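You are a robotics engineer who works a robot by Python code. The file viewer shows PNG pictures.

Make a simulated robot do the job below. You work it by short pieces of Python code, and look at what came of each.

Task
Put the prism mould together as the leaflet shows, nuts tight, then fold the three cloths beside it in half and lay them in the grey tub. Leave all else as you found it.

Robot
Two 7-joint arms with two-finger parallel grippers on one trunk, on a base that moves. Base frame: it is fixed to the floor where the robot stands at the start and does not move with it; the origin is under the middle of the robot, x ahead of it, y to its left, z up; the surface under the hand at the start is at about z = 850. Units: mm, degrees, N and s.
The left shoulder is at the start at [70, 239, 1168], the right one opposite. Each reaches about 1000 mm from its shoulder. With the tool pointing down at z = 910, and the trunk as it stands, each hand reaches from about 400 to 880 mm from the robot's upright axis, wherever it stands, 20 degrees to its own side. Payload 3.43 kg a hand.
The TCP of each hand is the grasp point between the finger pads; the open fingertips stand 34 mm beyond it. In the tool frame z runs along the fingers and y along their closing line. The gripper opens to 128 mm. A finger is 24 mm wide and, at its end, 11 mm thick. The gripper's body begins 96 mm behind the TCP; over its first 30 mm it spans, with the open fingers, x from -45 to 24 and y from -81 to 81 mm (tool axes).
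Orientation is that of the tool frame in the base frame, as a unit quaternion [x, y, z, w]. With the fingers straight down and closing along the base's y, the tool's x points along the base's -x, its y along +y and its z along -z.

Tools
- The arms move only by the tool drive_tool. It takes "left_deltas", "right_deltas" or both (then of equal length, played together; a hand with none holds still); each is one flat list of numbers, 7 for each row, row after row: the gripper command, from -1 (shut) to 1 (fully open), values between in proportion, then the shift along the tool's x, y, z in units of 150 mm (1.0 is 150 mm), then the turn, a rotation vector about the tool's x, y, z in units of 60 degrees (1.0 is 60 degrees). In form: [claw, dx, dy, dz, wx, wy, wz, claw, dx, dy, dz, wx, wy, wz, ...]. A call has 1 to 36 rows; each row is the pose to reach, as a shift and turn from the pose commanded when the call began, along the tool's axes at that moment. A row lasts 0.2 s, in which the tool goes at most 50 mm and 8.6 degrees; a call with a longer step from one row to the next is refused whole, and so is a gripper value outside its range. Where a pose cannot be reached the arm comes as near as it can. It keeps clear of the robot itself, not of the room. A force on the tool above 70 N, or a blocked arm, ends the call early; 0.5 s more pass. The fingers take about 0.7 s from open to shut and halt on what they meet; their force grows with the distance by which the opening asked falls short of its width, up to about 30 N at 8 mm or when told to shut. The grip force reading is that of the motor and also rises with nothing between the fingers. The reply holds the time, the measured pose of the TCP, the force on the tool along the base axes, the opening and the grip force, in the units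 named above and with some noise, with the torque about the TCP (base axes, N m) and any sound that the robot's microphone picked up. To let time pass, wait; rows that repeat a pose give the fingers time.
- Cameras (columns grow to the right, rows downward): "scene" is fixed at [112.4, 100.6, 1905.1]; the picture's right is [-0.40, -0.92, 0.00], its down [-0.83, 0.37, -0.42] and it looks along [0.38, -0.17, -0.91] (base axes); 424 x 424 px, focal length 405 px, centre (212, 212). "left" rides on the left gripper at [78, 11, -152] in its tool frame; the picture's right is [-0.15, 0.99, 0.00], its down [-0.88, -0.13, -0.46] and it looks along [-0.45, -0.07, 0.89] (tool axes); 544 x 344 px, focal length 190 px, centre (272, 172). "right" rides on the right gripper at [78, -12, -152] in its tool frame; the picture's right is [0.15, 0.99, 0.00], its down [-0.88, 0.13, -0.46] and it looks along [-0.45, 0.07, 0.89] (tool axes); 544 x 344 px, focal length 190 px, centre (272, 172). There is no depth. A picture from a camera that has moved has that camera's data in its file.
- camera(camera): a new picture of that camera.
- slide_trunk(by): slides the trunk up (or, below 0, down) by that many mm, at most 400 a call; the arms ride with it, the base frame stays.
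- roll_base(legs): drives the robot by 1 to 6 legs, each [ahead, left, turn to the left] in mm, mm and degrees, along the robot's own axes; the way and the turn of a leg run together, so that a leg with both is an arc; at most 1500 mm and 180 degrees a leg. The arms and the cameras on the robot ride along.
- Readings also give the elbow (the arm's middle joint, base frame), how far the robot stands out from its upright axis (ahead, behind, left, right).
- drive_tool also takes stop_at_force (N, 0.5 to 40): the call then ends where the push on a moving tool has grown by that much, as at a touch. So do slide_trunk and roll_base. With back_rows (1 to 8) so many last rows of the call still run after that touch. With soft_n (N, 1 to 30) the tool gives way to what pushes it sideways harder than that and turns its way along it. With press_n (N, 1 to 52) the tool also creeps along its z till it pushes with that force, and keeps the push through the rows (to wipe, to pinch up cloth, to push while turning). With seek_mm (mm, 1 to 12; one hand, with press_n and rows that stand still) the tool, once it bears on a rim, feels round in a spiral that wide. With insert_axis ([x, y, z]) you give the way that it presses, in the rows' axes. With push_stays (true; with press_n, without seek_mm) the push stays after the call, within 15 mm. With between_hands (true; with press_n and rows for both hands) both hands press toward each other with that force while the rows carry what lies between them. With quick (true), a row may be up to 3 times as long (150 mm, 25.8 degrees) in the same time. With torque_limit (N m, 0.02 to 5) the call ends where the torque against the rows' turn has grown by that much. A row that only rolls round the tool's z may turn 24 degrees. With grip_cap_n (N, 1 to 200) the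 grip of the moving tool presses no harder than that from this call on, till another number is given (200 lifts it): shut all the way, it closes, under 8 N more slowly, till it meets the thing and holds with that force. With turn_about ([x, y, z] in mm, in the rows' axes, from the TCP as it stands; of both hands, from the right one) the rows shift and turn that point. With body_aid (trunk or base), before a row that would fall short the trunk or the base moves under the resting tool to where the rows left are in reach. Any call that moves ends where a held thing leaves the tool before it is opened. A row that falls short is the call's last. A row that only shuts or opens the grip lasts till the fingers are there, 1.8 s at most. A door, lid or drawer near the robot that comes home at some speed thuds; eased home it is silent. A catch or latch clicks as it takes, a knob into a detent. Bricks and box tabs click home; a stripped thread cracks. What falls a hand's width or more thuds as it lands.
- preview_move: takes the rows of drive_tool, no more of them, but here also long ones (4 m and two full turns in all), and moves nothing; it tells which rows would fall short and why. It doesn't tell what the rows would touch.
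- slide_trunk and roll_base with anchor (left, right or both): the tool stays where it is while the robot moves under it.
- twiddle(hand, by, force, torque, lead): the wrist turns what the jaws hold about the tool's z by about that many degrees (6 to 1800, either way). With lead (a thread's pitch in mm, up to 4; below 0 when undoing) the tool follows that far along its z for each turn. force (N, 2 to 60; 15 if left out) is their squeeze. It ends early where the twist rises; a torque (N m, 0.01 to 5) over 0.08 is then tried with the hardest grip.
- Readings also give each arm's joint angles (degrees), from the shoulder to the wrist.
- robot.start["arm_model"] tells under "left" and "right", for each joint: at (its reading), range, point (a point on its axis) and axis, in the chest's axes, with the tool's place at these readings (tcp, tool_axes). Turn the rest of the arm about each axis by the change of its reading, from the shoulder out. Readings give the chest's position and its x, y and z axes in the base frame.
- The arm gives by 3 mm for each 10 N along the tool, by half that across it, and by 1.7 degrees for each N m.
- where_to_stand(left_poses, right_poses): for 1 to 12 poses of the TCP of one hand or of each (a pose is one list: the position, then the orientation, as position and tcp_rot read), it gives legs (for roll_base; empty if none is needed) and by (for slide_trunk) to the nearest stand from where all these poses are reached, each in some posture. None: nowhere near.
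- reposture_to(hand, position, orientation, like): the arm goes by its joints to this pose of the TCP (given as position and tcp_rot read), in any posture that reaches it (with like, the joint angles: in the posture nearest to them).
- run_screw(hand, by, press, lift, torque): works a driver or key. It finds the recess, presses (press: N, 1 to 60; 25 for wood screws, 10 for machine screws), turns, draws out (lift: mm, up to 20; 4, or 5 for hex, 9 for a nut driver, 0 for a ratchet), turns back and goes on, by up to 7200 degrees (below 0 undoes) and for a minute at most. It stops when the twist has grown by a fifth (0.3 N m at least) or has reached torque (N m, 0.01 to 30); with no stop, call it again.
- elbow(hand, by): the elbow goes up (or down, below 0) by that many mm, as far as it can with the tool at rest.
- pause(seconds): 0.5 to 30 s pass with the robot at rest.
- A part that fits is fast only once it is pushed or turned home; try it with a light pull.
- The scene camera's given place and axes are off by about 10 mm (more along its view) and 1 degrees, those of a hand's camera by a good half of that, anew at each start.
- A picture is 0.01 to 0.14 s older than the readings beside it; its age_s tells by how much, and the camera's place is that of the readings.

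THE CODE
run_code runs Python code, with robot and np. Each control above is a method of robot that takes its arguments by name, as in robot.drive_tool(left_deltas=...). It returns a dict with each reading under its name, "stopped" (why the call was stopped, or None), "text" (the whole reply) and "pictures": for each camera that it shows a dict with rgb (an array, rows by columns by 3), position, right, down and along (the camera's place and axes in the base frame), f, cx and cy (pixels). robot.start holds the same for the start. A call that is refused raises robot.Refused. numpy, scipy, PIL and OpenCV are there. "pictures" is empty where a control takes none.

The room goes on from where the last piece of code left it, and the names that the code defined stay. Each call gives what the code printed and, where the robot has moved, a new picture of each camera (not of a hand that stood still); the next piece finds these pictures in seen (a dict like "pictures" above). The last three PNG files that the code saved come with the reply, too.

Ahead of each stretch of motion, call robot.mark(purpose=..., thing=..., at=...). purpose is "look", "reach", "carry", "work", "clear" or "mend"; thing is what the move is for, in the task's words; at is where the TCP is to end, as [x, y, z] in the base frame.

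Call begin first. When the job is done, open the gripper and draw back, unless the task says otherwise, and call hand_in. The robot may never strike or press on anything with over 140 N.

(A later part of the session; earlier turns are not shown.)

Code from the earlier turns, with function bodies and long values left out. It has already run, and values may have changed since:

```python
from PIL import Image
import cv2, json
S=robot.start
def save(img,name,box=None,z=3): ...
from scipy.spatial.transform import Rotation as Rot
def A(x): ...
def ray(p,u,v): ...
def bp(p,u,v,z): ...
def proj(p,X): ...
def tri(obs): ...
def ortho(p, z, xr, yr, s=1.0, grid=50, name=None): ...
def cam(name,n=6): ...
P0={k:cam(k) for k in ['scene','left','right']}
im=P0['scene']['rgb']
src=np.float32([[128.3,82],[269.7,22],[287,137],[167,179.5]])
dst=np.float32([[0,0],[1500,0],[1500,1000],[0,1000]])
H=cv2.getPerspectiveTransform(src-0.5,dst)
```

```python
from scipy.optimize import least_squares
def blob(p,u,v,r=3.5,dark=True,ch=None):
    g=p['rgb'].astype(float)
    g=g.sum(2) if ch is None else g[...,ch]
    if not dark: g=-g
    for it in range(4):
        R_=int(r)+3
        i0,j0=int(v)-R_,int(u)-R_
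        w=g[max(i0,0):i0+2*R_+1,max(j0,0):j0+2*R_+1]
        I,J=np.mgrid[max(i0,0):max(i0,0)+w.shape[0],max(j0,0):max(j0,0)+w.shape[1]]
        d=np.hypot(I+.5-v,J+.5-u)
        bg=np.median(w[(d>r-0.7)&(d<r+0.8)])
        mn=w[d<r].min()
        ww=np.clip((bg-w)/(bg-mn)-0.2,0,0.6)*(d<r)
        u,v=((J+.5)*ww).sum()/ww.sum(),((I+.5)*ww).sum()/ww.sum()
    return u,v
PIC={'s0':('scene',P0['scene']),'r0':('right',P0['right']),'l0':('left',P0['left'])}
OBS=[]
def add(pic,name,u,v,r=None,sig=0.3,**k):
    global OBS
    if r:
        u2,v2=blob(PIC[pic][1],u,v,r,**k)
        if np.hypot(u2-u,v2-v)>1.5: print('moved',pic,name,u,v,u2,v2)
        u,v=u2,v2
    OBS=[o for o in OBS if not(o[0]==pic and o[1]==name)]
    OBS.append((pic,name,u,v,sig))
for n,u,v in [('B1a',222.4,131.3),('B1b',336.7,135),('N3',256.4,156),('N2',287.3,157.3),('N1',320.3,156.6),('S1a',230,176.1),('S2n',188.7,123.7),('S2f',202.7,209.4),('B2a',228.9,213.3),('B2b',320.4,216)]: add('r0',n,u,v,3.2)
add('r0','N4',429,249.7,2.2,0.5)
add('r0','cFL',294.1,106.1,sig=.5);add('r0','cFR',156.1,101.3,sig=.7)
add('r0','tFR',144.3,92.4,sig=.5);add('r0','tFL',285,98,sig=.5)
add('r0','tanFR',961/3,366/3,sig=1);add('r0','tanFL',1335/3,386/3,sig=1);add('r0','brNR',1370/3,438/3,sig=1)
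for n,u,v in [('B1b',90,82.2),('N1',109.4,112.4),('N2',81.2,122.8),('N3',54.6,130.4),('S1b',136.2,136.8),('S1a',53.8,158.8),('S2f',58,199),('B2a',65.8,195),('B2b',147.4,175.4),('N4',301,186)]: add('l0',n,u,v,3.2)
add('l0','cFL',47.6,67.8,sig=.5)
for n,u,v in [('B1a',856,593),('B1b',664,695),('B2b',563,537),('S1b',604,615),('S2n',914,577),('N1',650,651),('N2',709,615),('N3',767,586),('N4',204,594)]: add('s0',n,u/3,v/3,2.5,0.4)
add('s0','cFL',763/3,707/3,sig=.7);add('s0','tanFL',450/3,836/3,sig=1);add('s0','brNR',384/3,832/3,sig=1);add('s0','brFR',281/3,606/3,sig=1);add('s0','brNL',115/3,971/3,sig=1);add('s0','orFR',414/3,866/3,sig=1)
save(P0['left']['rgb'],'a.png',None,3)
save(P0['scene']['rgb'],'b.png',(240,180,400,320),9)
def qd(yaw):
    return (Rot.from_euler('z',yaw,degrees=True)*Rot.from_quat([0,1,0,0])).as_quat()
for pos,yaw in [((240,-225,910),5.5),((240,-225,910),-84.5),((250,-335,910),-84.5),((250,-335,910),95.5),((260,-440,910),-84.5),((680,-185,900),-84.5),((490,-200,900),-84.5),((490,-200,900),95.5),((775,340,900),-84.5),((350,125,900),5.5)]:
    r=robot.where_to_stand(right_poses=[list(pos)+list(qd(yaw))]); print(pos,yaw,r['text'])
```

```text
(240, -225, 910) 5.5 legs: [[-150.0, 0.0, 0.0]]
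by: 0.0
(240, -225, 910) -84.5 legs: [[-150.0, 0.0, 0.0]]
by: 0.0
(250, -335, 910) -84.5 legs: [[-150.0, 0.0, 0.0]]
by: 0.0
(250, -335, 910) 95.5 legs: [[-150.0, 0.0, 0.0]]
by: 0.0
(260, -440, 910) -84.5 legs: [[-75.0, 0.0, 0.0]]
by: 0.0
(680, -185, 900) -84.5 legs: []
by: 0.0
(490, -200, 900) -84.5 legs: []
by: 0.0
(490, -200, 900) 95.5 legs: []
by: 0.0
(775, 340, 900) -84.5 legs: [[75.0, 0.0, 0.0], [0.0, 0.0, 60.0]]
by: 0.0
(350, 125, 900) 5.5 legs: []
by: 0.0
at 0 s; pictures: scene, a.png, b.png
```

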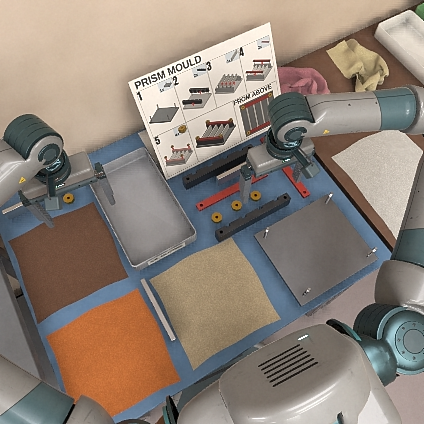

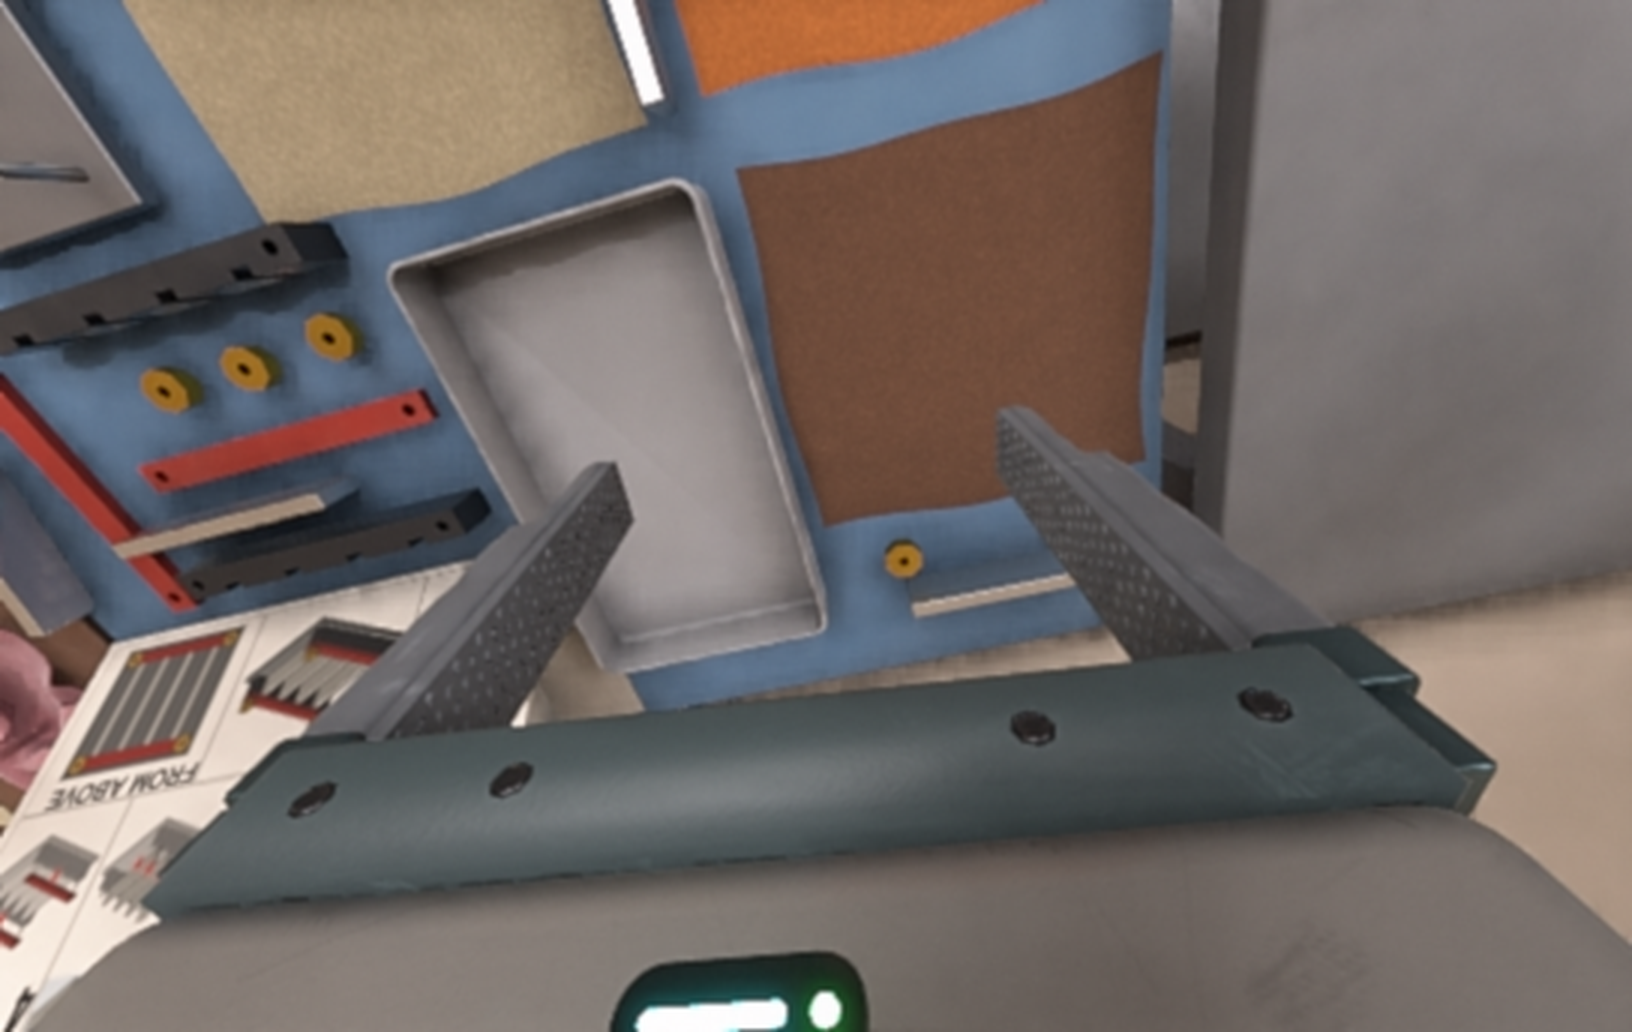

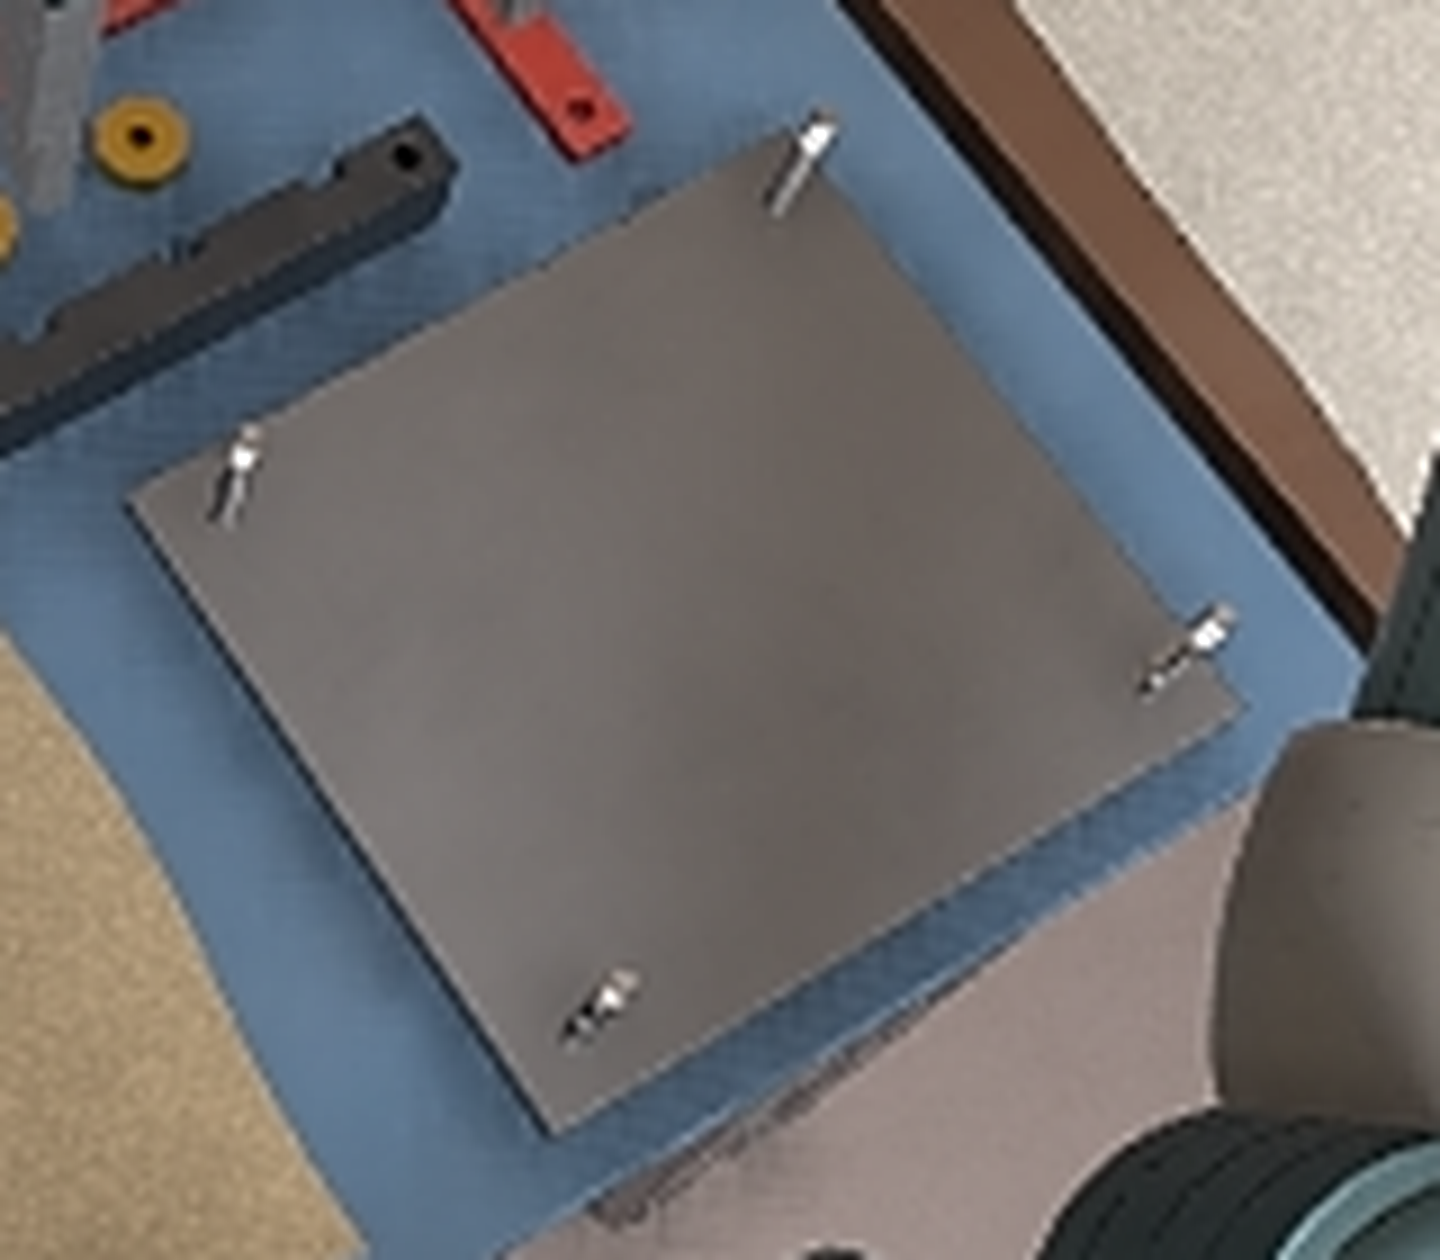

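```python
for n,u,v in [('tFL',252,435),('tFR',826,119),('tNR',1227,614),('tNL',625,980),('bFL',222,520),('bFR',773,212),('bNR',1145,690),('bNL',572,1040),('cFL',128,500),('cNL',556,1132),('cNR',1250,708)]: add('s0',n,240+u/9,180+v/9,sig=.5)
add('r0','bFR',130+252/7,70+140/7,sig=.6); add('l0','bFL',140/5,40+92/5,sig=.6)
for n,u,v in [('tanFL',648,125),('brNR',736,170),('brFR',826,526),('brNL',1162,51),('orFR',704,97)]: add('l0',n,u/3,v/3,sig=.7)
CAL={k:np.zeros(6) for k in ['scene','left','right']}
def corr(p,c):
    M=np.stack([A(p['right']),A(p['down']),A(p['along'])],1)
    U,_,Vt=np.linalg.svd(M);M=U@Vt
    q=dict(p); q['position']=A(p['position'])+M@c[:3]
    M2=M@Rot.from_rotvec(c[3:6],degrees=True).as_matrix()
    q['right'],q['down'],q['along']=M2.T
    return q
def BA(extra=None,verbose=True):
    names=sorted({o[1] for o in OBS}); 
    names=[n for n in names if sum(o[1]==n for o in OBS)>1]
    X0=[tri([(corr(PIC[o[0]][1],CAL[PIC[o[0]][0]]),o[2],o[3]) for o in OBS if o[1]==n])[0] for n in names]
    ks=['scene','left','right']
    def un(x): return {k:x[6*i:6*i+6] for i,k in enumerate(ks)},dict(zip(names,x[18:].reshape(-1,3)))
    def res(x):
        c,X=un(x); r=[]
        pc={k:corr(v[1],c[v[0]]) for k,v in PIC.items()}
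        for pic,n,u,v,s in OBS:
            if n in X: r+=list((proj(pc[pic],X[n])-A([u,v]))/s)
        r+=list(c['scene']/A([8,8,14,.8,.8,.8]))+list(c['left']/A([4,4,6,.5,.5,.5]))+list(c['right']/A([4,4,6,.5,.5,.5]))
        if extra: r+=list(extra(c,X))
        return A(r)
    s=least_squares(res,np.concatenate([CAL[k] for k in ks]+X0),loss='soft_l1')
    c,X=un(s.x); CAL.update(c)
    if verbose:
        for k in ks: print(k,np.round(c[k],2))
        for n in names: print(n,np.round(X[n],1),[ (o[0],np.round(proj(corr(PIC[o[0]][1],c[PIC[o[0]][0]]),X[n])-A(o[2:4]),1).tolist()) for o in OBS if o[1]==n])
    return X
def ex(c,X):
    r=[]
    for g in [['B1a','B1b','B2a','B2b'],['N1','N2','N3','N4'],['S1a','S1b','S2n','S2f'],['tFL','tFR'],['cFL','bFL','bFR'],['tanFL','brNR','brFR','brNL','orFR']]:
        z=A([X[n][2] for n in g]); r+=list((z-z.mean())/0.3)
    L=A([np.linalg.norm(X[a]-X[b]) for a,b in [('B1a','B1b'),('B2a','B2b'),('S1a','S1b'),('S2n','S2f'),('tFL','tFR')]]); r+=list((L-L.mean())/.3)
    return r
X=BA(ex)
print(np.linalg.norm(X['B1a']-X['B1b']))
sc=corr(P0['scene'],CAL['scene'])
for o in OBS:
    if o[0]=='s0' and o[1] in('tNR','tNL'): print(o[1],bp(sc,o[2],o[3],X['tFL'][2]))
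    if o[0]=='s0' and o[1] in('bNR','bNL','cNL','cNR'): print(o[1],bp(sc,o[2],o[3],X['cFL'][2]))
save(P0['right']['rgb'],'a.png',(160,125,380,225),7)
save(P0['left']['rgb'],'b.png',(160,125,380,225),7)
```

```text
scene [ 6.77  0.13  3.88 -0.03  0.5  -0.02]
left [ 0.87  1.88  5.04 -0.21  0.32 -0.29]
right [ 1.03 -1.22 -5.29 -0.01 -0.24  0.05]
B1a [ 494.5 -311.2  883.3] [('r0', [0.0, -0.0]), ('s0', [-0.0, 0.0])]
B1b [ 471.6 -102.9  883.2] [('r0', [-0.0, -0.0]), ('l0', [-0.1, 0.1]), ('s0', [-0.0, 0.1])]
B2a [ 683.2 -291.8  883.3] [('r0', [0.0, 0.0]), ('l0', [0.0, -0.0])]
B2b [660.4 -83.5 883.3] [('r0', [0.0, -0.1]), ('l0', [0.0, 0.0]), ('s0', [0.2, -0.1])]
N1 [ 525.8 -114.5  861.2] [('r0', [0.0, 0.1]), ('l0', [0.0, -0.0]), ('s0', [0.2, 0.0])]
N2 [ 537.1 -181.8  861.2] [('r0', [0.0, -0.1]), ('l0', [0.0, 0.1]), ('s0', [0.1, 0.1])]
N3 [ 543.7 -245.5  861.2] [('r0', [0.0, 0.1]), ('l0', [-0.0, 0.0]), ('s0', [0.1, 0.1])]
N4 [752.1 250.6 861.2] [('r0', [0.1, -0.0]), ('l0', [-0.0, -0.0]), ('s0', [-0.1, -0.1])]
S1a [ 604.  -299.   853.3] [('r0', [0.0, -0.1]), ('l0', [0.0, 0.1])]
S1b [580.7 -90.8 853.2] [('l0', [0.0, 0.0]), ('s0', [0.0, 0.1])]
S2f [ 706.5 -360.7  853.2] [('r0', [0.0, 0.1]), ('l0', [-0.0, -0.0])]
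S2n [ 498.2 -383.4  853.2] [('r0', [-0.0, 0.0]), ('s0', [0.0, 0.1])]
bFL [ 417.9 -211.5  856.9] [('s0', [0.2, -0.3]), ('l0', [0.2, -0.3])]
bFR [ 441.3 -419.4  856.8] [('s0', [-0.4, -0.2]), ('r0', [-0.1, -0.3])]
brFR [720.3 191.3 844.1] [('s0', [-0.5, 0.2]), ('l0', [-0.2, 0.0])]
brNL [444.2 419.8 844.1] [('s0', [-0.0, 0.3]), ('l0', [-0.0, 0.1])]
brNR [467.5 169.6 844.1] [('r0', [0.3, 0.4]), ('s0', [0.8, -0.3]), ('l0', [0.1, -0.1])]
cFL [ 435.9 -187.3  856.8] [('r0', [-0.1, 0.1]), ('l0', [0.0, -0.3]), ('s0', [-0.1, -0.4])]
orFR [429.2 158.2 844.1] [('s0', [-0.3, -0.4]), ('l0', [-0.1, -0.1])]
tFL [ 418.6 -211.3  920.8] [('r0', [-0.1, -0.0]), ('s0', [-0.2, 0.1])]
tFR [ 440.9 -419.6  920.7] [('r0', [-0.1, 0.0]), ('s0', [0.0, -0.1])]
tanFL [437.7 122.4 844.2] [('r0', [-1.1, 0.6]), ('s0', [-0.7, 1.3]), ('l0', [-0.0, -0.2])]
209.51630127797648
tNR [ 257.15985    -441.93946772  920.75816717]
tNL [ 234.32792875 -231.58823244  920.75816717]
bNR [ 256.20649954 -440.55387657  856.82762195]
bNL [ 233.23769759 -230.02671044  856.82762195]
cNL [ 211.94004933 -212.81729153  856.82762195]
cNR [ 238.60730351 -466.41676879  856.82762195]
at 0 s; pictures: a.png, b.png
```

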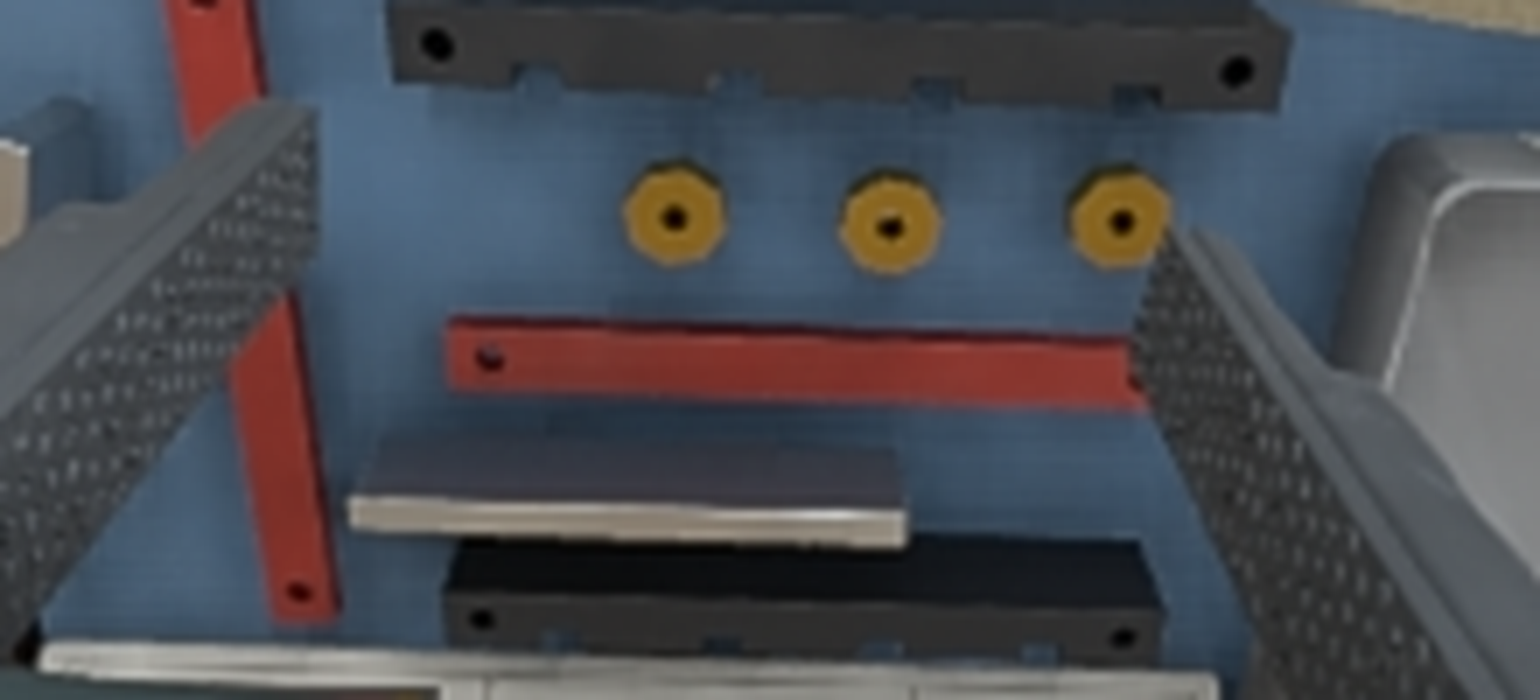

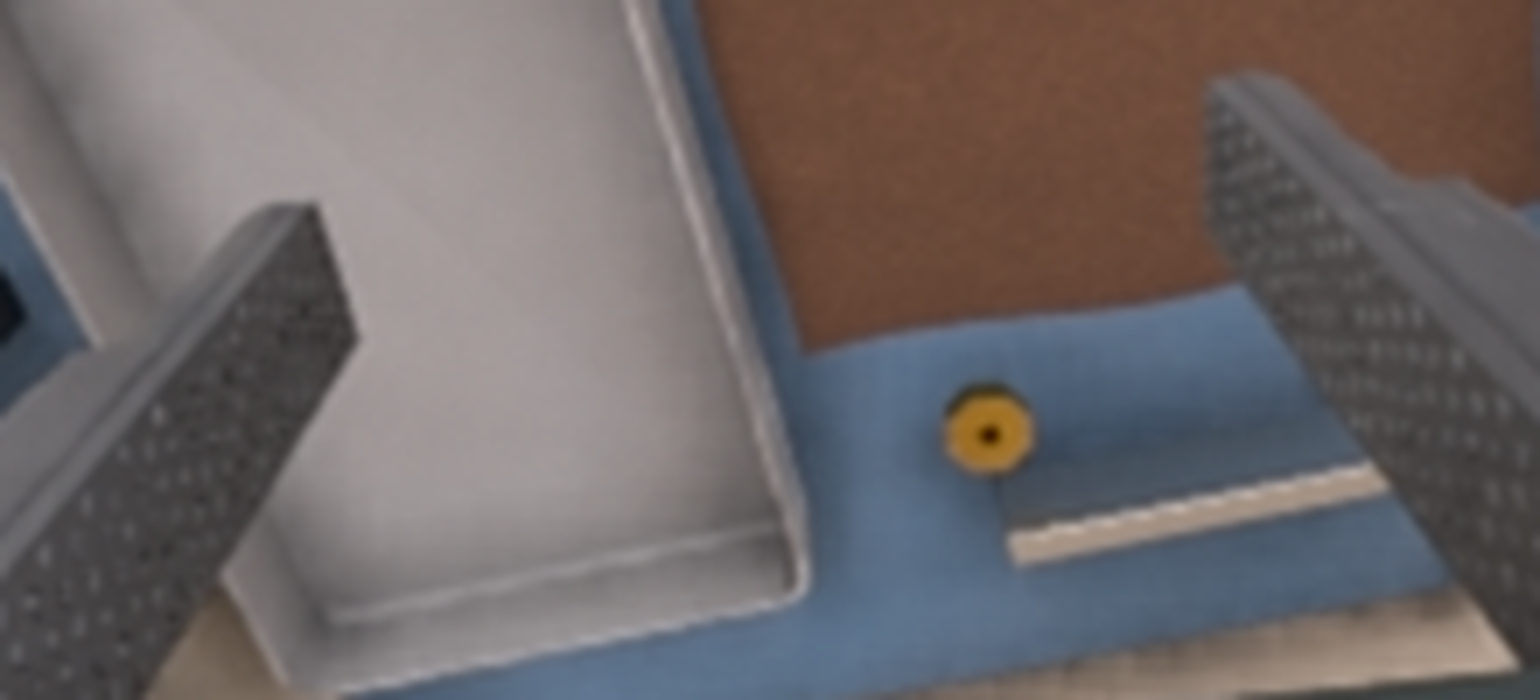

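```python
r=robot.camera(camera='left'); print(r.keys()); print(r['text']); print({k:v for k,v in r['pictures']['left'].items() if k!='rgb'})
print(S['left_position'],S['left_tcp_rot'],S['right_position'],S['right_tcp_rot'])
r=robot.preview_move(right_deltas=[1,0,0,0,0,0,0]); print(r['text'])
r=robot.preview_move(right_deltas=[1,220/150,-100/150,150/150,0,0,1.4]); print(r)
```

```text
dict_keys(['stopped', 'text', 'taken', 'pictures'])
taken
{'position': array([ 498.3,  212.4, 1254.7]), 'right': array([1.448e-01, 9.894e-01, 5.000e-04]), 'down': array([ 0.8813, -0.1292,  0.4546]), 'along': array([ 0.4499, -0.0653, -0.8907]), 'f': 190.1, 'cx': 272.0, 'cy': 172.0, 'age_s': 0.071}
[575.0, 199.9, 1102.9] [0.0, 1.0, 0.0, -0.001] [472.5, -223.3, 1069.2] [0.001, 1.0, 0.0, -0.001]
every row is in reach
{'stopped': None, 'text': 'right hand would fall short: row 1 (row 1: joint 4 at its end (1 is at the shoulder); short by 155.0 mm and 46.0 degrees; the last pose is in reach with the trunk moved by -250.0 mm; with body_aid the robot looks for a place from which the rows are in reach)', 'right hand would fall short': 'row 1 (row 1: joint 4 at its end (1 is at the shoulder); short by 155.0 mm and 46.0 degrees; the last pose is in reach with the trunk moved by -250.0 mm; with body_aid the robot looks for a place from which the rows are in reach)', 'pictures': {}}
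at 0 s; pictures: scene
```

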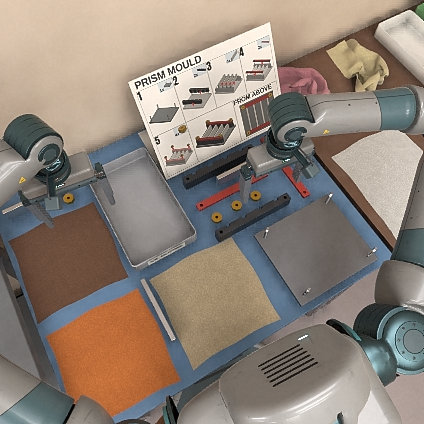

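```python
# told camera-in-tool from the start pictures
def Tcam(p):
    M=np.stack([A(p['right']),A(p['down']),A(p['along'])],1); U,_,Vt=np.linalg.svd(M); return U@Vt,A(p['position'])
CT={}
for h in ['left','right']:
    Rt=Rot.from_quat(S[h+'_tcp_rot']).as_matrix(); M,o=Tcam(P0[h])
    CT[h]=(Rt.T@M,Rt.T@(o-A(S[h+'_position']))); print(h,np.round(CT[h][0].T,4),CT[h][1])
def toolpic(h,c=None,rgb=None):
    M,o=CT[h]; p=dict(position=o,right=M[:,0],down=M[:,1],along=M[:,2],f=190.1,cx=272.,cy=172.,rgb=rgb)
    return corr(p,CAL[h] if c is None else c)
FT={'right':[((12,-64,34),317,108),((-12,-64,34),318,258),((12,64,34),1168,222),((-12,64,34),1132,335)],
    'left':[((12,-64,34),317,205),((-12,-64,34),358,338),((12,64,34),1207,90),((-12,64,34),1210,235)]}
for h in FT:
    for Xp,u,v in FT[h]:
        print(h,Xp,np.round(proj(toolpic(h),Xp),1),np.round(proj(toolpic(h,np.zeros(6)),Xp),1),round(160+u/7,1),round(125+v/7,1), np.round(bp(toolpic(h),160+u/7,125+v/7,34),1))
lc=corr(P0['left'],CAL['left']);rc=corr(P0['right'],CAL['right'])
L=[]
for (u,v),(a,b) in [((303,1040),(860,648)),((128,1076),(1050,558)),((385,864),(898,825))]:
    r=tri([(lc,u/5,40+v/5),(sc,120+a/7,15+b/7)]);print(r);L.append(r[0])
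n=np.cross(L[1]-L[0],L[2]-L[0]);n/=np.linalg.norm(n);print(n)
def onplane(p,u,v,n,x0):
    o,d=ray(p,u,v);return o+d*((x0-o)@n)/(d@n)
for u,v in [(128.3,82),(269.7,22),(167,179.5)]: print(onplane(sc,u,v,n,L[0]))
print('P2 top',[np.round(bp(rc,130+u/7,70+v/7,883.3),1) for u,v in [(560,880),(560,913),(1117,897),(1116,932)]])
print('P2 top L',[np.round(bp(lc,u/5,40+v/5,883.3),1) for u,v in [(187,712),(205,733),(528,622),(545,645)]])
print('B1 top',[np.round(bp(rc,130+u/7,70+v/7,883.3),1) for u,v in [(597,385),(605,466),(1503,420),(1487,498)]])
print('B2 top',[np.round(bp(rc,130+u/7,70+v/7,883.3),1) for u,v in [(652,975),(655,1027),(1377,997),(1366,1047)]])
ortho(rc,883.3,(440,720),(-460,-50),4,name='a.png')
ortho(lc,883.3,(440,720),(-460,-50),4,name='b.png');
```

```text
left [[-1.448e-01  9.895e-01 -8.000e-04]
 [-8.804e-01 -1.292e-01 -4.564e-01]
 [-4.517e-01 -6.530e-02  8.898e-01]] [  77.0034463    12.5        -151.64629655]
right [[ 0.148   0.989  -0.0014]
 [-0.8802  0.1311 -0.4562]
 [-0.451   0.0688  0.8899]] [  78.38128704  -11.85648129 -152.34351871]
right (12, -64, 34) [212.5 141.1] [211.  138.9] 205.3 140.4 [ 11.6 -71.4  34. ]
right (-12, -64, 34) [212.4 161.9] [210.9 160.5] 205.4 161.9 [-13.  -71.6  34. ]
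right (12, 64, 34) [331.8 157.7] [333.4 156.3] 326.9 156.7 [12.3 58.4 34. ]
right (-12, 64, 34) [325.7 176.9] [327.1 176. ] 321.7 172.9 [-7.6 58.1 34. ]
left (12, -64, 34) [205.1 151.9] [208.7 155.2] 205.3 154.3 [  9.4 -64.6  34. ]
left (-12, -64, 34) [211.7 172.5] [215.1 175.2] 211.1 173.3 [-12.8 -64.9  34. ]
left (12, 64, 34) [331.7 134.9] [331.9 138. ] 332.4 137.9 [ 8.8 64.8 34. ]
left (-12, 64, 34) [331.6 157.3] [331.9 159.7] 332.9 158.6 [-13.7  65.4  34. ]
(array([ 786.4505237 , -314.52536568,  942.2777011 ]), [array([0., 0.]), array([0., 0.])])
(array([ 797.02276713, -410.58493818,  942.4113421 ]), [array([0. , 0.1]), array([0. , 0.1])])
(array([ 744.00636587, -318.96008054,  868.26423406]), [array([-0., -0.]), array([-0., -0.])])
[ 0.86118961  0.09408695 -0.49949986]
[ 852.97621549  -12.68146044 1113.83091796]
[ 899.56154161 -435.88508087 1114.43323934]
[701.59603709 -31.41554054 849.30698213]
P2 top [array([ 640.2, -334.4,  883.3]), array([ 652.7, -334.4,  883.3]), array([ 621.5, -163. ,  883.3]), array([ 634.7, -160.8,  883.3])]
P2 top L [array([ 643. , -333.7,  883.3]), array([ 654.2, -333.3,  883.3]), array([ 622.8, -160. ,  883.3]), array([ 634. , -158.6,  883.3])]
B1 top [array([ 484.7, -324.4,  883.3]), array([ 505.9, -322.2,  883.3]), array([460. , -91.5, 883.3]), array([480.9, -89.1, 883.3])]
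B2 top [array([ 672.9, -305.2,  883.3]), array([ 694.2, -303.6,  883.3]), array([647.9, -72.4, 883.3]), array([668.6, -70.3, 883.3])]
at 0 s; pictures: a.png, b.png
```

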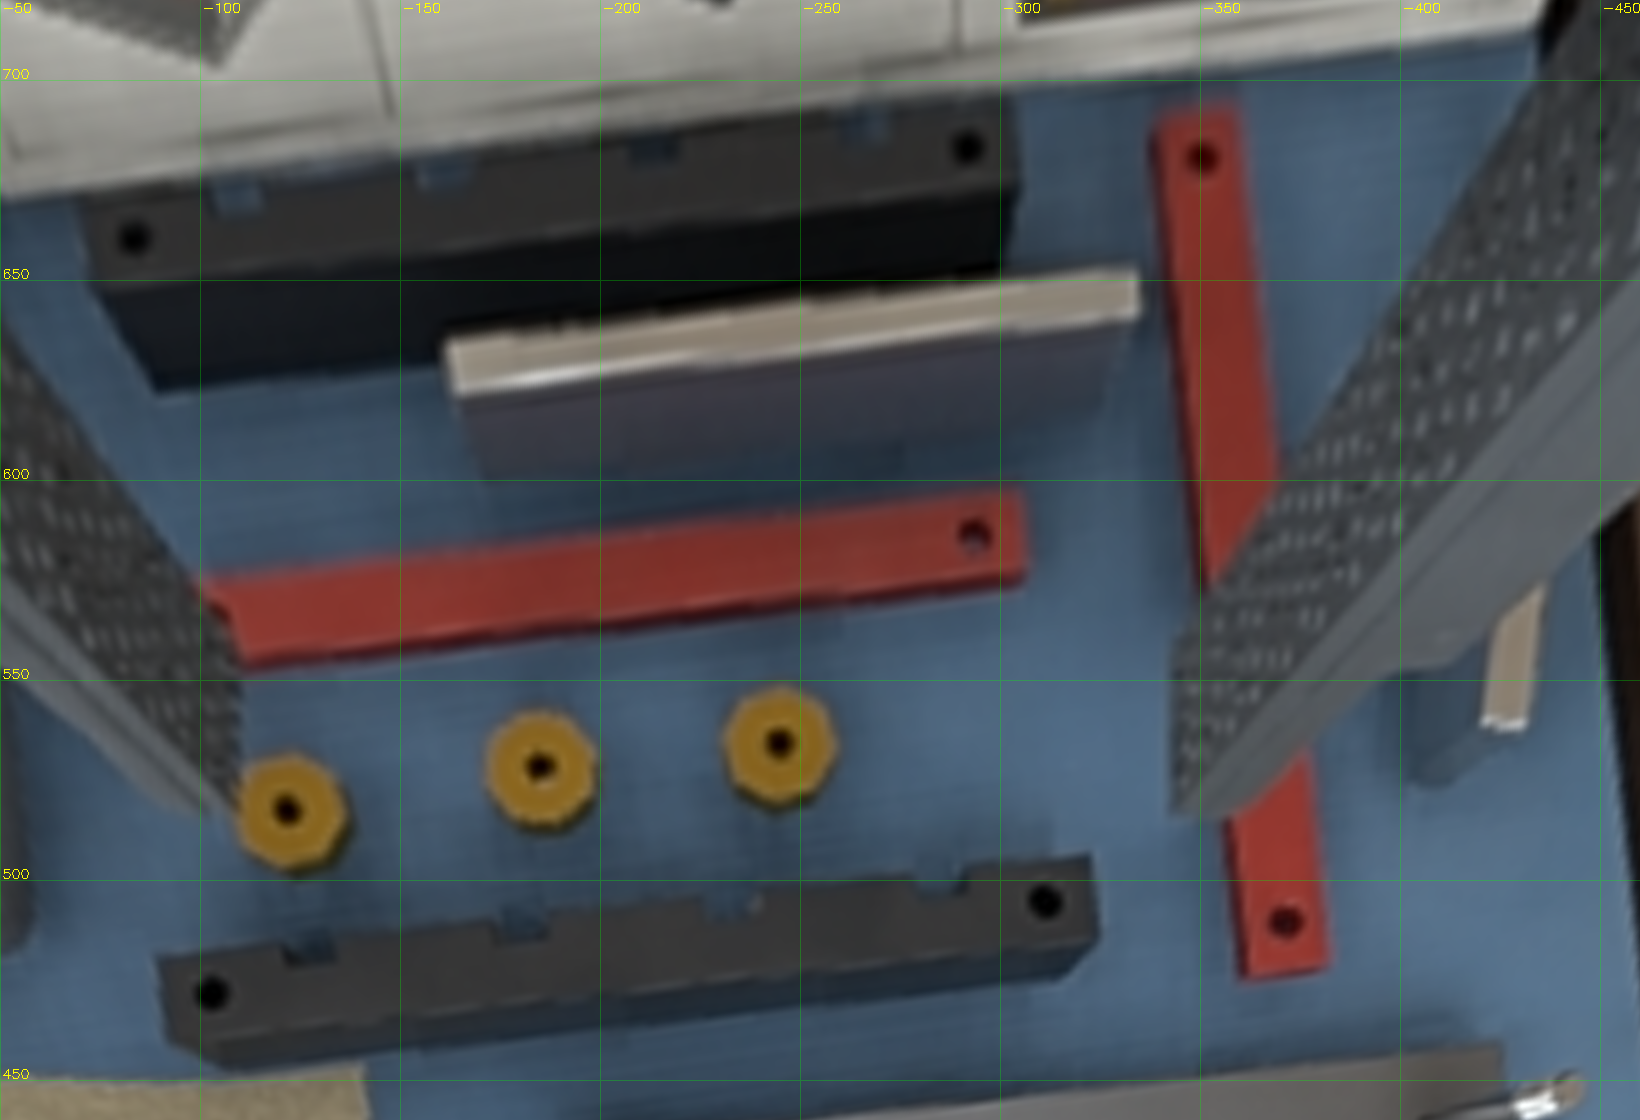

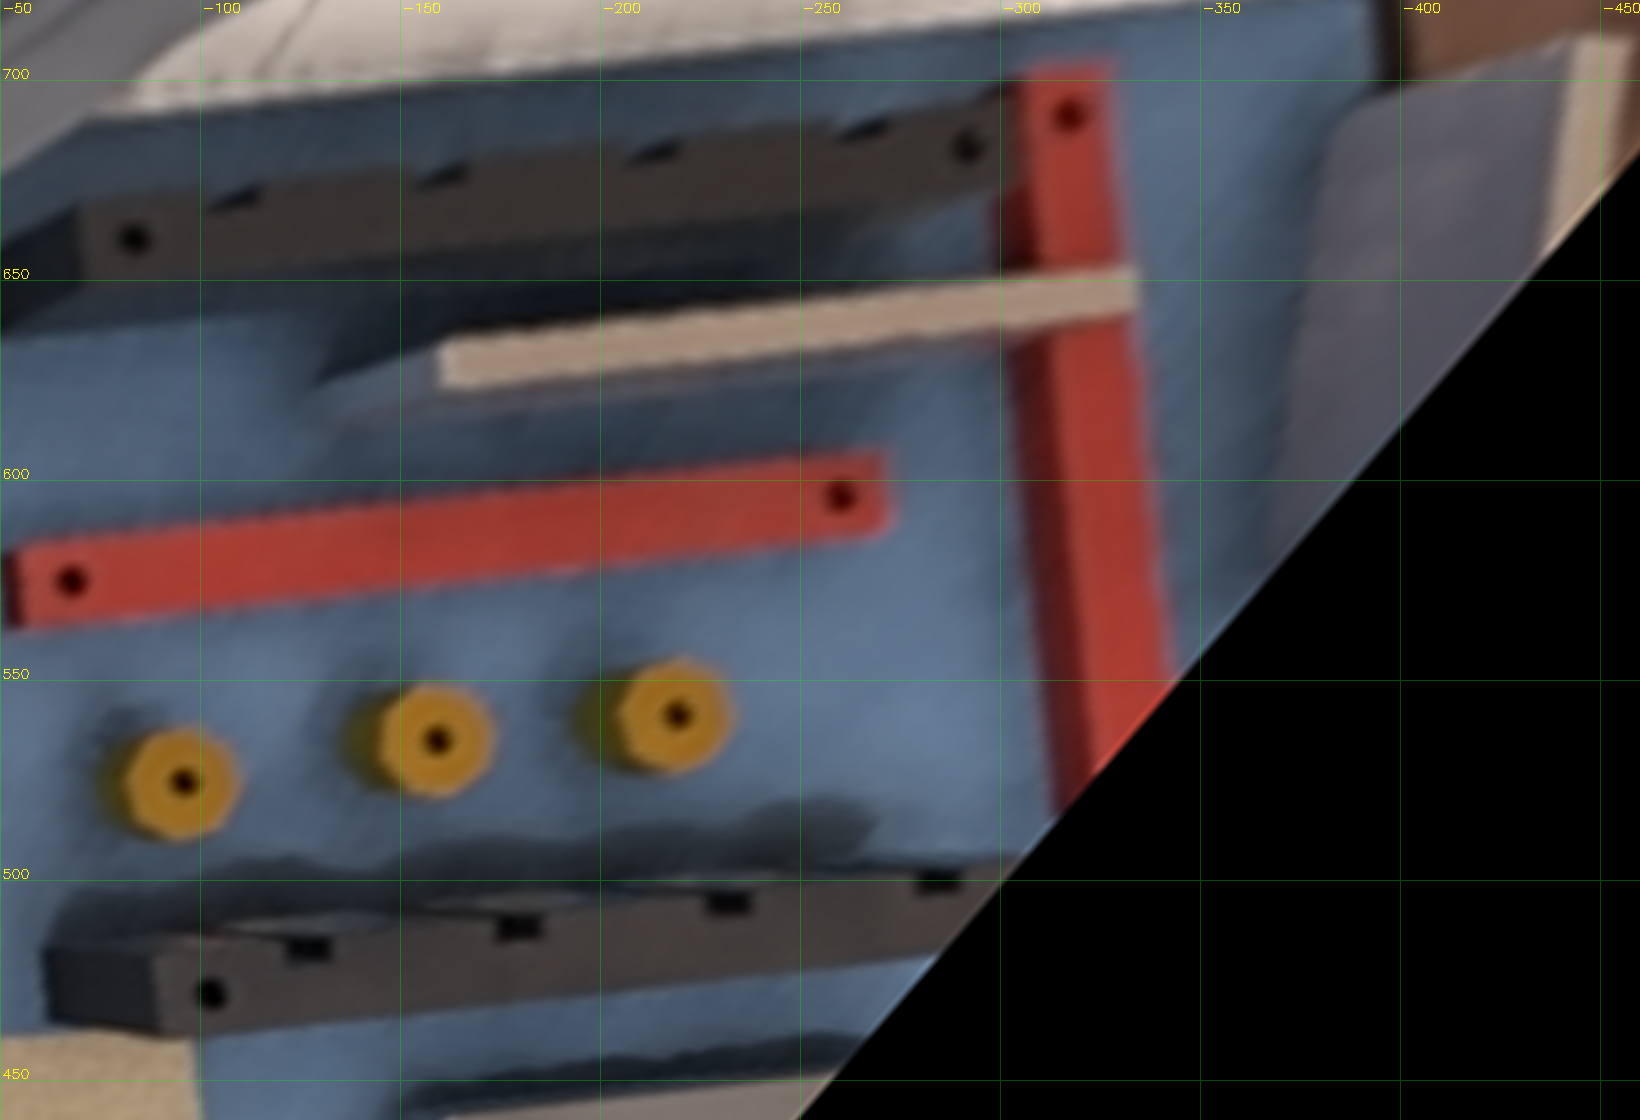

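```python
TOBS=[]  # hand, point in tool, u, v, sigma
for h in FT:
    for Xp,u,v in FT[h]:
        if h=='right' and Xp==(-12,64,34): continue
        TOBS.append((h,A(Xp),160+u/7,125+v/7,0.7))
def fing(c):
    r=[]
    for h,Xp,u,v,s in TOBS:
        Xq=Xp*A([11/12,64.7/64,1])
        r+=list((proj(toolpic(h,c[h]),Xq)-A([u,v]))/s)
    return r
X=BA(lambda c,X: ex(c,X)+fing(c))
print(np.round(fing(CAL),1)); print(np.linalg.norm(X['B1a']-X['B1b']))
AM=S['arm_model']
def fk(h,q):
    m=AM[h]; Rm=np.eye(3); t=np.zeros(3); pts=[]
    for i in range(7):
        p=A(m['point'][i]); a=A(m['axis'][i]); a/=np.linalg.norm(a)
        pts.append(Rm@p+t)
        Ri=Rot.from_rotvec(a*np.radians(q[i]-m['at'][i])).as_matrix()
        t=Rm@(p-Ri@p)+t; Rm=Rm@Ri
    return Rm@A(m['tcp'])+t, Rm@A(m['tool_axes']).T, pts
def ik(h,pos,Rt,stand=(0,0,0,0),q0=None,margin=3):
    bx,by,bh,tz=stand
    Rb=Rot.from_euler('z',bh,degrees=True).as_matrix()
    pc=Rb.T@(A(pos)-A([bx,by,0]))-A([6,0,1165+tz]); Rc=Rb.T@Rt
    m=AM[h]; lo,hi=A(m['range']).T; q0=A(m['at'] if q0 is None else q0)
    def res(q):
        p,R_,_=fk(h,q); return np.r_[p-pc,200*Rot.from_matrix(R_@Rc.T).as_rotvec(),0.01*(q-q0)]
    s=least_squares(res,np.clip(q0,lo+margin+.1,hi-margin-.1),bounds=(lo+margin,hi-margin))
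    return s.x,np.linalg.norm(s.fun[:6]),fk(h,s.x)[2][3]+A([6,0,1165+tz])
def Rd(yaw): return Rot.from_quat(qd(yaw)).as_matrix()
RP={'B1':((483,-207,897),-83.7),'B1f':((483,-207,897),96.3),'B2':((672,-188,897),-83.7),'nbar':((245,-336,970),-83.7),'nbarlow':((245,-336,905),-83.7),'fbar':((430,-315,970),96.3),'fbar2':((430,-315,970),-263.7),'NL':((234,-231,950),6),'NR':((257,-441,950),6),'P3':((625,-440,897),0),'P1':((350,130,897),6),'g1':((329,-247,910),6)}
LP={'P4':((780,345,897),-84),'P4b':((780,345,897),96),'N4':((752,250,880),6),'g1':((329,-247,910),6),'FL':((418,-211,945),6),'P1':((350,130,897),6)}
for stand in [(-150,0,0,0),(-100,0,0,150),(-100,0,0,-150),(-70,0,-20,0),(-80,0,-20,-100),(-80,0,-20,100)]:
    print(stand)
    print('  R',{k:round(ik('right',p,Rd(y),stand)[1]) for k,(p,y) in RP.items()})
    print('  L',{k:round(ik('left',p,Rd(y),stand)[1]) for k,(p,y) in LP.items()})
```

```text
scene [ 5.75  0.54 15.26 -0.08  0.38 -0.08]
left [ 0.22  0.08  4.92 -0.2   0.39 -0.36]
right [ 6.9  -0.2  -3.71 -0.01 -0.15  0.  ]
B1a [ 493.7 -303.4  887.8] [('r0', [0.0, -0.0]), ('s0', [-0.0, 0.0])]
B1b [470.8 -98.5 887.8] [('r0', [-0.0, -0.0]), ('l0', [-0.0, 0.1]), ('s0', [-0.0, 0.1])]
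B2a [ 679.4 -284.   887.8] [('r0', [0.0, 0.1]), ('l0', [-0.0, -0.1])]
B2b [656.8 -79.  887.8] [('r0', [0.0, -0.0]), ('l0', [0.0, 0.0]), ('s0', [0.2, -0.1])]
N1 [ 524.2 -109.7  866.1] [('r0', [0.0, 0.0]), ('l0', [0.0, -0.0]), ('s0', [0.2, 0.0])]
N2 [ 535.4 -176.   866.1] [('r0', [0.0, -0.1]), ('l0', [0.0, 0.1]), ('s0', [0.1, 0.1])]
N3 [ 542.  -238.6  866. ] [('r0', [0.1, 0.1]), ('l0', [-0.0, 0.0]), ('s0', [0.1, 0.1])]
N4 [746.7 250.3 866.1] [('r0', [0.1, -0.1]), ('l0', [-0.0, -0.0]), ('s0', [-0.0, -0.1])]
S1a [ 601.5 -291.2  858.2] [('r0', [-0.0, -0.1]), ('l0', [0.0, 0.1])]
S1b [578.2 -86.3 858.2] [('l0', [0.0, 0.0]), ('s0', [0.0, 0.1])]
S2f [ 702.4 -351.7  858.1] [('r0', [0.0, 0.2]), ('l0', [-0.0, -0.1])]
S2n [ 497.5 -374.4  858.2] [('r0', [-0.0, 0.0]), ('s0', [-0.0, 0.1])]
bFL [ 418.1 -205.4  861.8] [('s0', [0.2, -0.3]), ('l0', [0.2, -0.3])]
bFR [ 441.4 -409.8  861.8] [('s0', [-0.4, -0.2]), ('r0', [-0.1, -0.3])]
brFR [715.3 191.9 849.5] [('s0', [-0.5, 0.2]), ('l0', [-0.2, 0.0])]
brNL [443.  416.6 849.5] [('s0', [-0.0, 0.3]), ('l0', [-0.0, 0.1])]
brNR [466.4 170.1 849.4] [('r0', [0.4, 0.3]), ('s0', [0.8, -0.3]), ('l0', [0.1, -0.1])]
cFL [ 435.9 -181.6  861.8] [('r0', [-0.1, 0.1]), ('l0', [0.0, -0.3]), ('s0', [-0.1, -0.4])]
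orFR [428.6 158.8 849.5] [('s0', [-0.4, -0.4]), ('l0', [-0.1, -0.1])]
tFL [ 418.8 -205.3  924.5] [('r0', [-0.1, -0.0]), ('s0', [-0.3, 0.2])]
tFR [ 441.1 -410.2  924.4] [('r0', [-0.1, 0.0]), ('s0', [0.0, -0.0])]
tanFL [437.1 123.5 849.5] [('r0', [-1.0, 0.6]), ('s0', [-0.7, 1.3]), ('l0', [-0.0, -0.2])]
[ 0.1  0.2  0.2 -2.7 -0.1  1.3 -0.2  0.4  0.1  0.2  0.5 -0.2 -0.4 -0.6]
206.21947959861913
(-150, 0, 0, 0)
  R {'B1': 0, 'B1f': 89, 'B2': 0, 'nbar': 0, 'nbarlow': 0, 'fbar': 114, 'fbar2': 114, 'NL': 10, 'NR': 0, 'P3': 3, 'P1': 0, 'g1': 0}
  L {'P4': 174, 'P4b': 64, 'N4': 42, 'g1': 0, 'FL': 0, 'P1': 0}
(-100, 0, 0, 150)
  R {'B1': 0, 'B1f': 57, 'B2': 0, 'nbar': 12, 'nbarlow': 0, 'fbar': 78, 'fbar2': 78, 'NL': 24, 'NR': 0, 'P3': 0, 'P1': 0, 'g1': 0}
  L {'P4': 145, 'P4b': 45, 'N4': 25, 'g1': 0, 'FL': 0, 'P1': 0}
(-100, 0, 0, -150)
  R {'B1': 0, 'B1f': 107, 'B2': 0, 'nbar': 0, 'nbarlow': 8, 'fbar': 132, 'fbar2': 132, 'NL': 11, 'NR': 0, 'P3': 0, 'P1': 0, 'g1': 0}
  L {'P4': 183, 'P4b': 36, 'N4': 13, 'g1': 0, 'FL': 0, 'P1': 0}
(-70, 0, -20, 0)
  R {'B1': 0, 'B1f': 81, 'B2': 0, 'nbar': 0, 'nbarlow': 0, 'fbar': 101, 'fbar2': 101, 'NL': 6, 'NR': 0, 'P3': 3, 'P1': 5, 'g1': 0}
  L {'P4': 149, 'P4b': 0, 'N4': 0, 'g1': 0, 'FL': 0, 'P1': 30}
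(-80, 0, -20, -100)
  R {'B1': 0, 'B1f': 102, 'B2': 3, 'nbar': 0, 'nbarlow': 0, 'fbar': 127, 'fbar2': 127, 'NL': 0, 'NR': 0, 'P3': 9, 'P1': 4, 'g1': 0}
  L {'P4': 169, 'P4b': 0, 'N4': 0, 'g1': 0, 'FL': 0, 'P1': 20}
(-80, 0, -20, 100)
  R {'B1': 0, 'B1f': 72, 'B2': 8, 'nbar': 0, 'nbarlow': 0, 'fbar': 86, 'fbar2': 86, 'NL': 0, 'NR': 0, 'P3': 13, 'P1': 1, 'g1': 0}
  L {'P4': 134, 'P4b': 0, 'N4': 0, 'g1': 0, 'FL': 0, 'P1': 7}
at 0 s; pictures: none, as the robot has not moved
```

```python
for q4 in [2,10,20,30,130,140,144]:
    q=list(AM['right']['at']);q[3]=q4;p,R_,pts=fk('right',q);print(q4,np.linalg.norm(pts[5]-pts[1]).round(1),end='; ')
print()
def dsw(h,pos,st):
    bx,by,bh,tz=st; s=A([bx,by,1166+tz])+Rot.from_euler('z',bh,degrees=True).apply([71,239.5 if h=='left' else -239.5,0])
    return np.linalg.norm(A(pos)+A([0,0,236])-s)
RPt=[(668,-181,900),(668,-181,975),(250,-330,975),(250,-330,905),(238,-226,965),(238,-226,935),(260,-430,950),(620,-428,900),(600,-363,885)]
LPt=[(775,340,900),(775,340,960),(747,250,885),(330,-240,910),(419,-205,935)]
best=[]
for bx in range(-220,0,10):
 for by in range(-160,161,20):
  for bh in range(-40,11,5):
   for tz in range(-200,201,50):
    st=(bx,by,bh,tz)
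    d=[dsw('right',p,st) for p in RPt]+[dsw('left',p,st) for p in LPt]
    m=min(min(d)-305,770-max(d))
    p1=max(min(dsw(h,(350,130,z),st)-305 for z in(900,980)) if dsw(h,(350,130,900),st)<760 else -99 for h in['left'])
    p1r=770-dsw('right',(350,130,900),st)
    best.append((min(m,max(p1,p1r)),st,round(p1),round(p1r)))
best.sort(reverse=True)
for b in best[:8]: print(b)
for tz in (-100,0,50,100,150): print([b for b in best if b[1][3]==tz][:2])
```

```text
2 766.0; 10 767.8; 20 764.9; 30 756.2; 130 391.4; 140 334.3; 144 311.0; 
(np.float64(39.783350643810024), (-10, 160, -15, -200), 70, 320)
(np.float64(39.60456023944823), (-20, 140, -15, -200), 64, 303)
(np.float64(38.06876713577208), (-30, 160, -10, -200), 102, 323)
(np.float64(35.802087207518184), (-30, 100, -15, -200), 48, 273)
(np.float64(34.678329134183514), (-30, 120, -15, -200), 59, 284)
(np.float64(34.1008396500215), (-10, 100, -20, -200), 16, 272)
(np.float64(33.38931139367503), (-10, 80, -20, -200), 5, 261)
(np.float64(33.37984343303299), (-20, 120, -15, -200), 52, 292)
[(np.float64(23.26920770000379), (-20, 120, -25, -100), -26, 284), (np.float64(23.161814825030092), (-70, 100, -15, -100), 44, 266)]
[(np.float64(18.035719173878647), (-40, 100, -25, 0), -29, 260), (np.float64(17.53175932402837), (-20, 80, -30, 0), -78, 250)]
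[(np.float64(17.841657430779776), (-20, 80, -30, 50), -80, 245), (np.float64(16.774609265753497), (-60, 100, -20, 50), 7, 255)]
[(np.float64(17.198011814308416), (-80, 80, -15, 100), 40, 235), (np.float64(16.559825854052917), (-30, 100, -25, 100), -35, 253)]
[(np.float64(17.70972137297258), (-40, 100, -20, 150), 7, 246), (np.float64(17.431462727424844), (-60, 100, -15, 150), 44, 247)]
at 0 s; pictures: none, as the robot has not moved
```

```python
def pose(p,y): return list(p)+list(qd(y))
r=robot.where_to_stand(right_poses=[pose((668,-181,900),-84),pose((250,-330,975),-84),pose((250,-330,905),-84),pose((238,-226,950),6),pose((260,-430,950),6),pose((620,-428,900),0),pose((430,-308,960),96),pose((350,130,900),6)],left_poses=[pose((775,340,900),96),pose((747,250,885),6),pose((330,-240,910),6),pose((419,-205,935),6)]);print(r['text'])
def ik2(h,p,y,st,q7s=(-120,0,120)):
    out=[]
    for q7 in q7s:
        q0=list(AM[h]['at']);q0[6]=q7
        q,e,el=ik(h,p,Rd(y),st,q0,margin=1); out.append((e,q,el))
    return min(out,key=lambda a:a[0])
st=(-70,90,-15,-80)
for k,(p,y) in {'B1':((482,-201,900),-84),'B2':((668,-181,900),-84),'B2f':((668,-181,900),96),'nbar':((250,-330,975),-84),'nbarl':((250,-330,905),-84),'fbar':((430,-308,960),-84),'fbarf':((430,-308,960),96),'NL':((238,-226,950),6),'NR':((260,-430,950),6),'P3':((620,-428,900),0),'P1':((350,130,900),6),'P1b':((350,130,900),186),'g':((335,-290,910),6),'gb':((335,-290,910),186)}.items():
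    e,q,el=ik2('right',p,y,st);print('R',k,round(e),np.round(q),np.round(el))
for k,(p,y) in {'P4':((775,340,900),96),'N4':((747,250,885),6),'g1':((330,-240,910),6),'FL':((419,-205,935),6),'P1':((350,130,900),6),'g2':((335,-290,910),6)}.items():
    e,q,el=ik2('left',p,y,st);print('L',k,round(e),np.round(q),np.round(el))
sc=corr(P0['scene'],CAL['scene']);lc=corr(P0['left'],CAL['left']);rc=corr(P0['right'],CAL['right'])
save(P0['scene']['rgb'],'a.png',(0,200,140,424),5)
save(P0['right']['rgb'],'b.png',(400,140,544,344),5)
```

```text
legs: None
by: None
R B1 0 [ 96.  32. -92.  99. -84.  91. -43.] [ 450. -437. 1129.]
R B2 0 [ 96.   6. -97.  45. -81.  90. -73.] [ 498. -253. 1131.]
R B2f 0 [  97.    6. -100.   45.  -78.   89.  107.] [ 498. -253. 1135.]
R nbar 0 [105.  66. -84. 132. -72. 100. -43.] [ 267. -618. 1141.]
R nbarl 0 [ 99.  68. -90. 135. -82.  93. -43.] [ 263. -623. 1117.]
R fbar 0 [101.  46. -89. 104. -80.  97. -52.] [ 387. -524. 1149.]
R fbarf 0 [103.  46. -92. 104. -79.  95. 128.] [ 384. -524. 1159.]
R NL 0 [ 105.   53.  -87.  142.  -72.   92. -112.] [ 345. -561. 1163.]
R NR 0 [ 104.   75.  -89.  122.  -79.  100. -152.] [ 211. -644. 1121.]
R P3 6 [ 108.   17. -146.   40.  -38.   77.  171.] [ 474. -346. 1192.]
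R P1 0 [100.  -4. -91. 108. -81.  85. -89.] [ 490. -177. 1159.]
R P1b 0 [ 97.  -4. -89. 108. -83.  88.  91.] [ 492. -177. 1143.]
R g 0 [  99.   54.  -91.  124.  -82.   92. -131.] [ 345. -568. 1129.]
R gb 0 [101.  54. -94. 124. -82.  91.  49.] [ 344. -567. 1137.]
L P4 0 [ 100.   40. -105.   52.  -79.   88.  -58.] [ 415.  492. 1139.]
L N4 0 [  98.   38. -101.   63.  -82.   88. -135.] [ 428.  475. 1130.]
L g1 0 [105. -12. -97.  86. -74.  81. -64.] [ 471.  120. 1189.]
L FL 0 [105.  -5. -97.  81. -73.  84. -75.] [ 481.  172. 1194.]
L P1 0 [ 99.  39. -91. 139. -81.  88. -59.] [ 420.  485. 1143.]
L g2 0 [104. -19. -97.  73. -73.  83. -69.] [ 456.   73. 1179.]
at 0 s; pictures: scene, a.png, b.png
```

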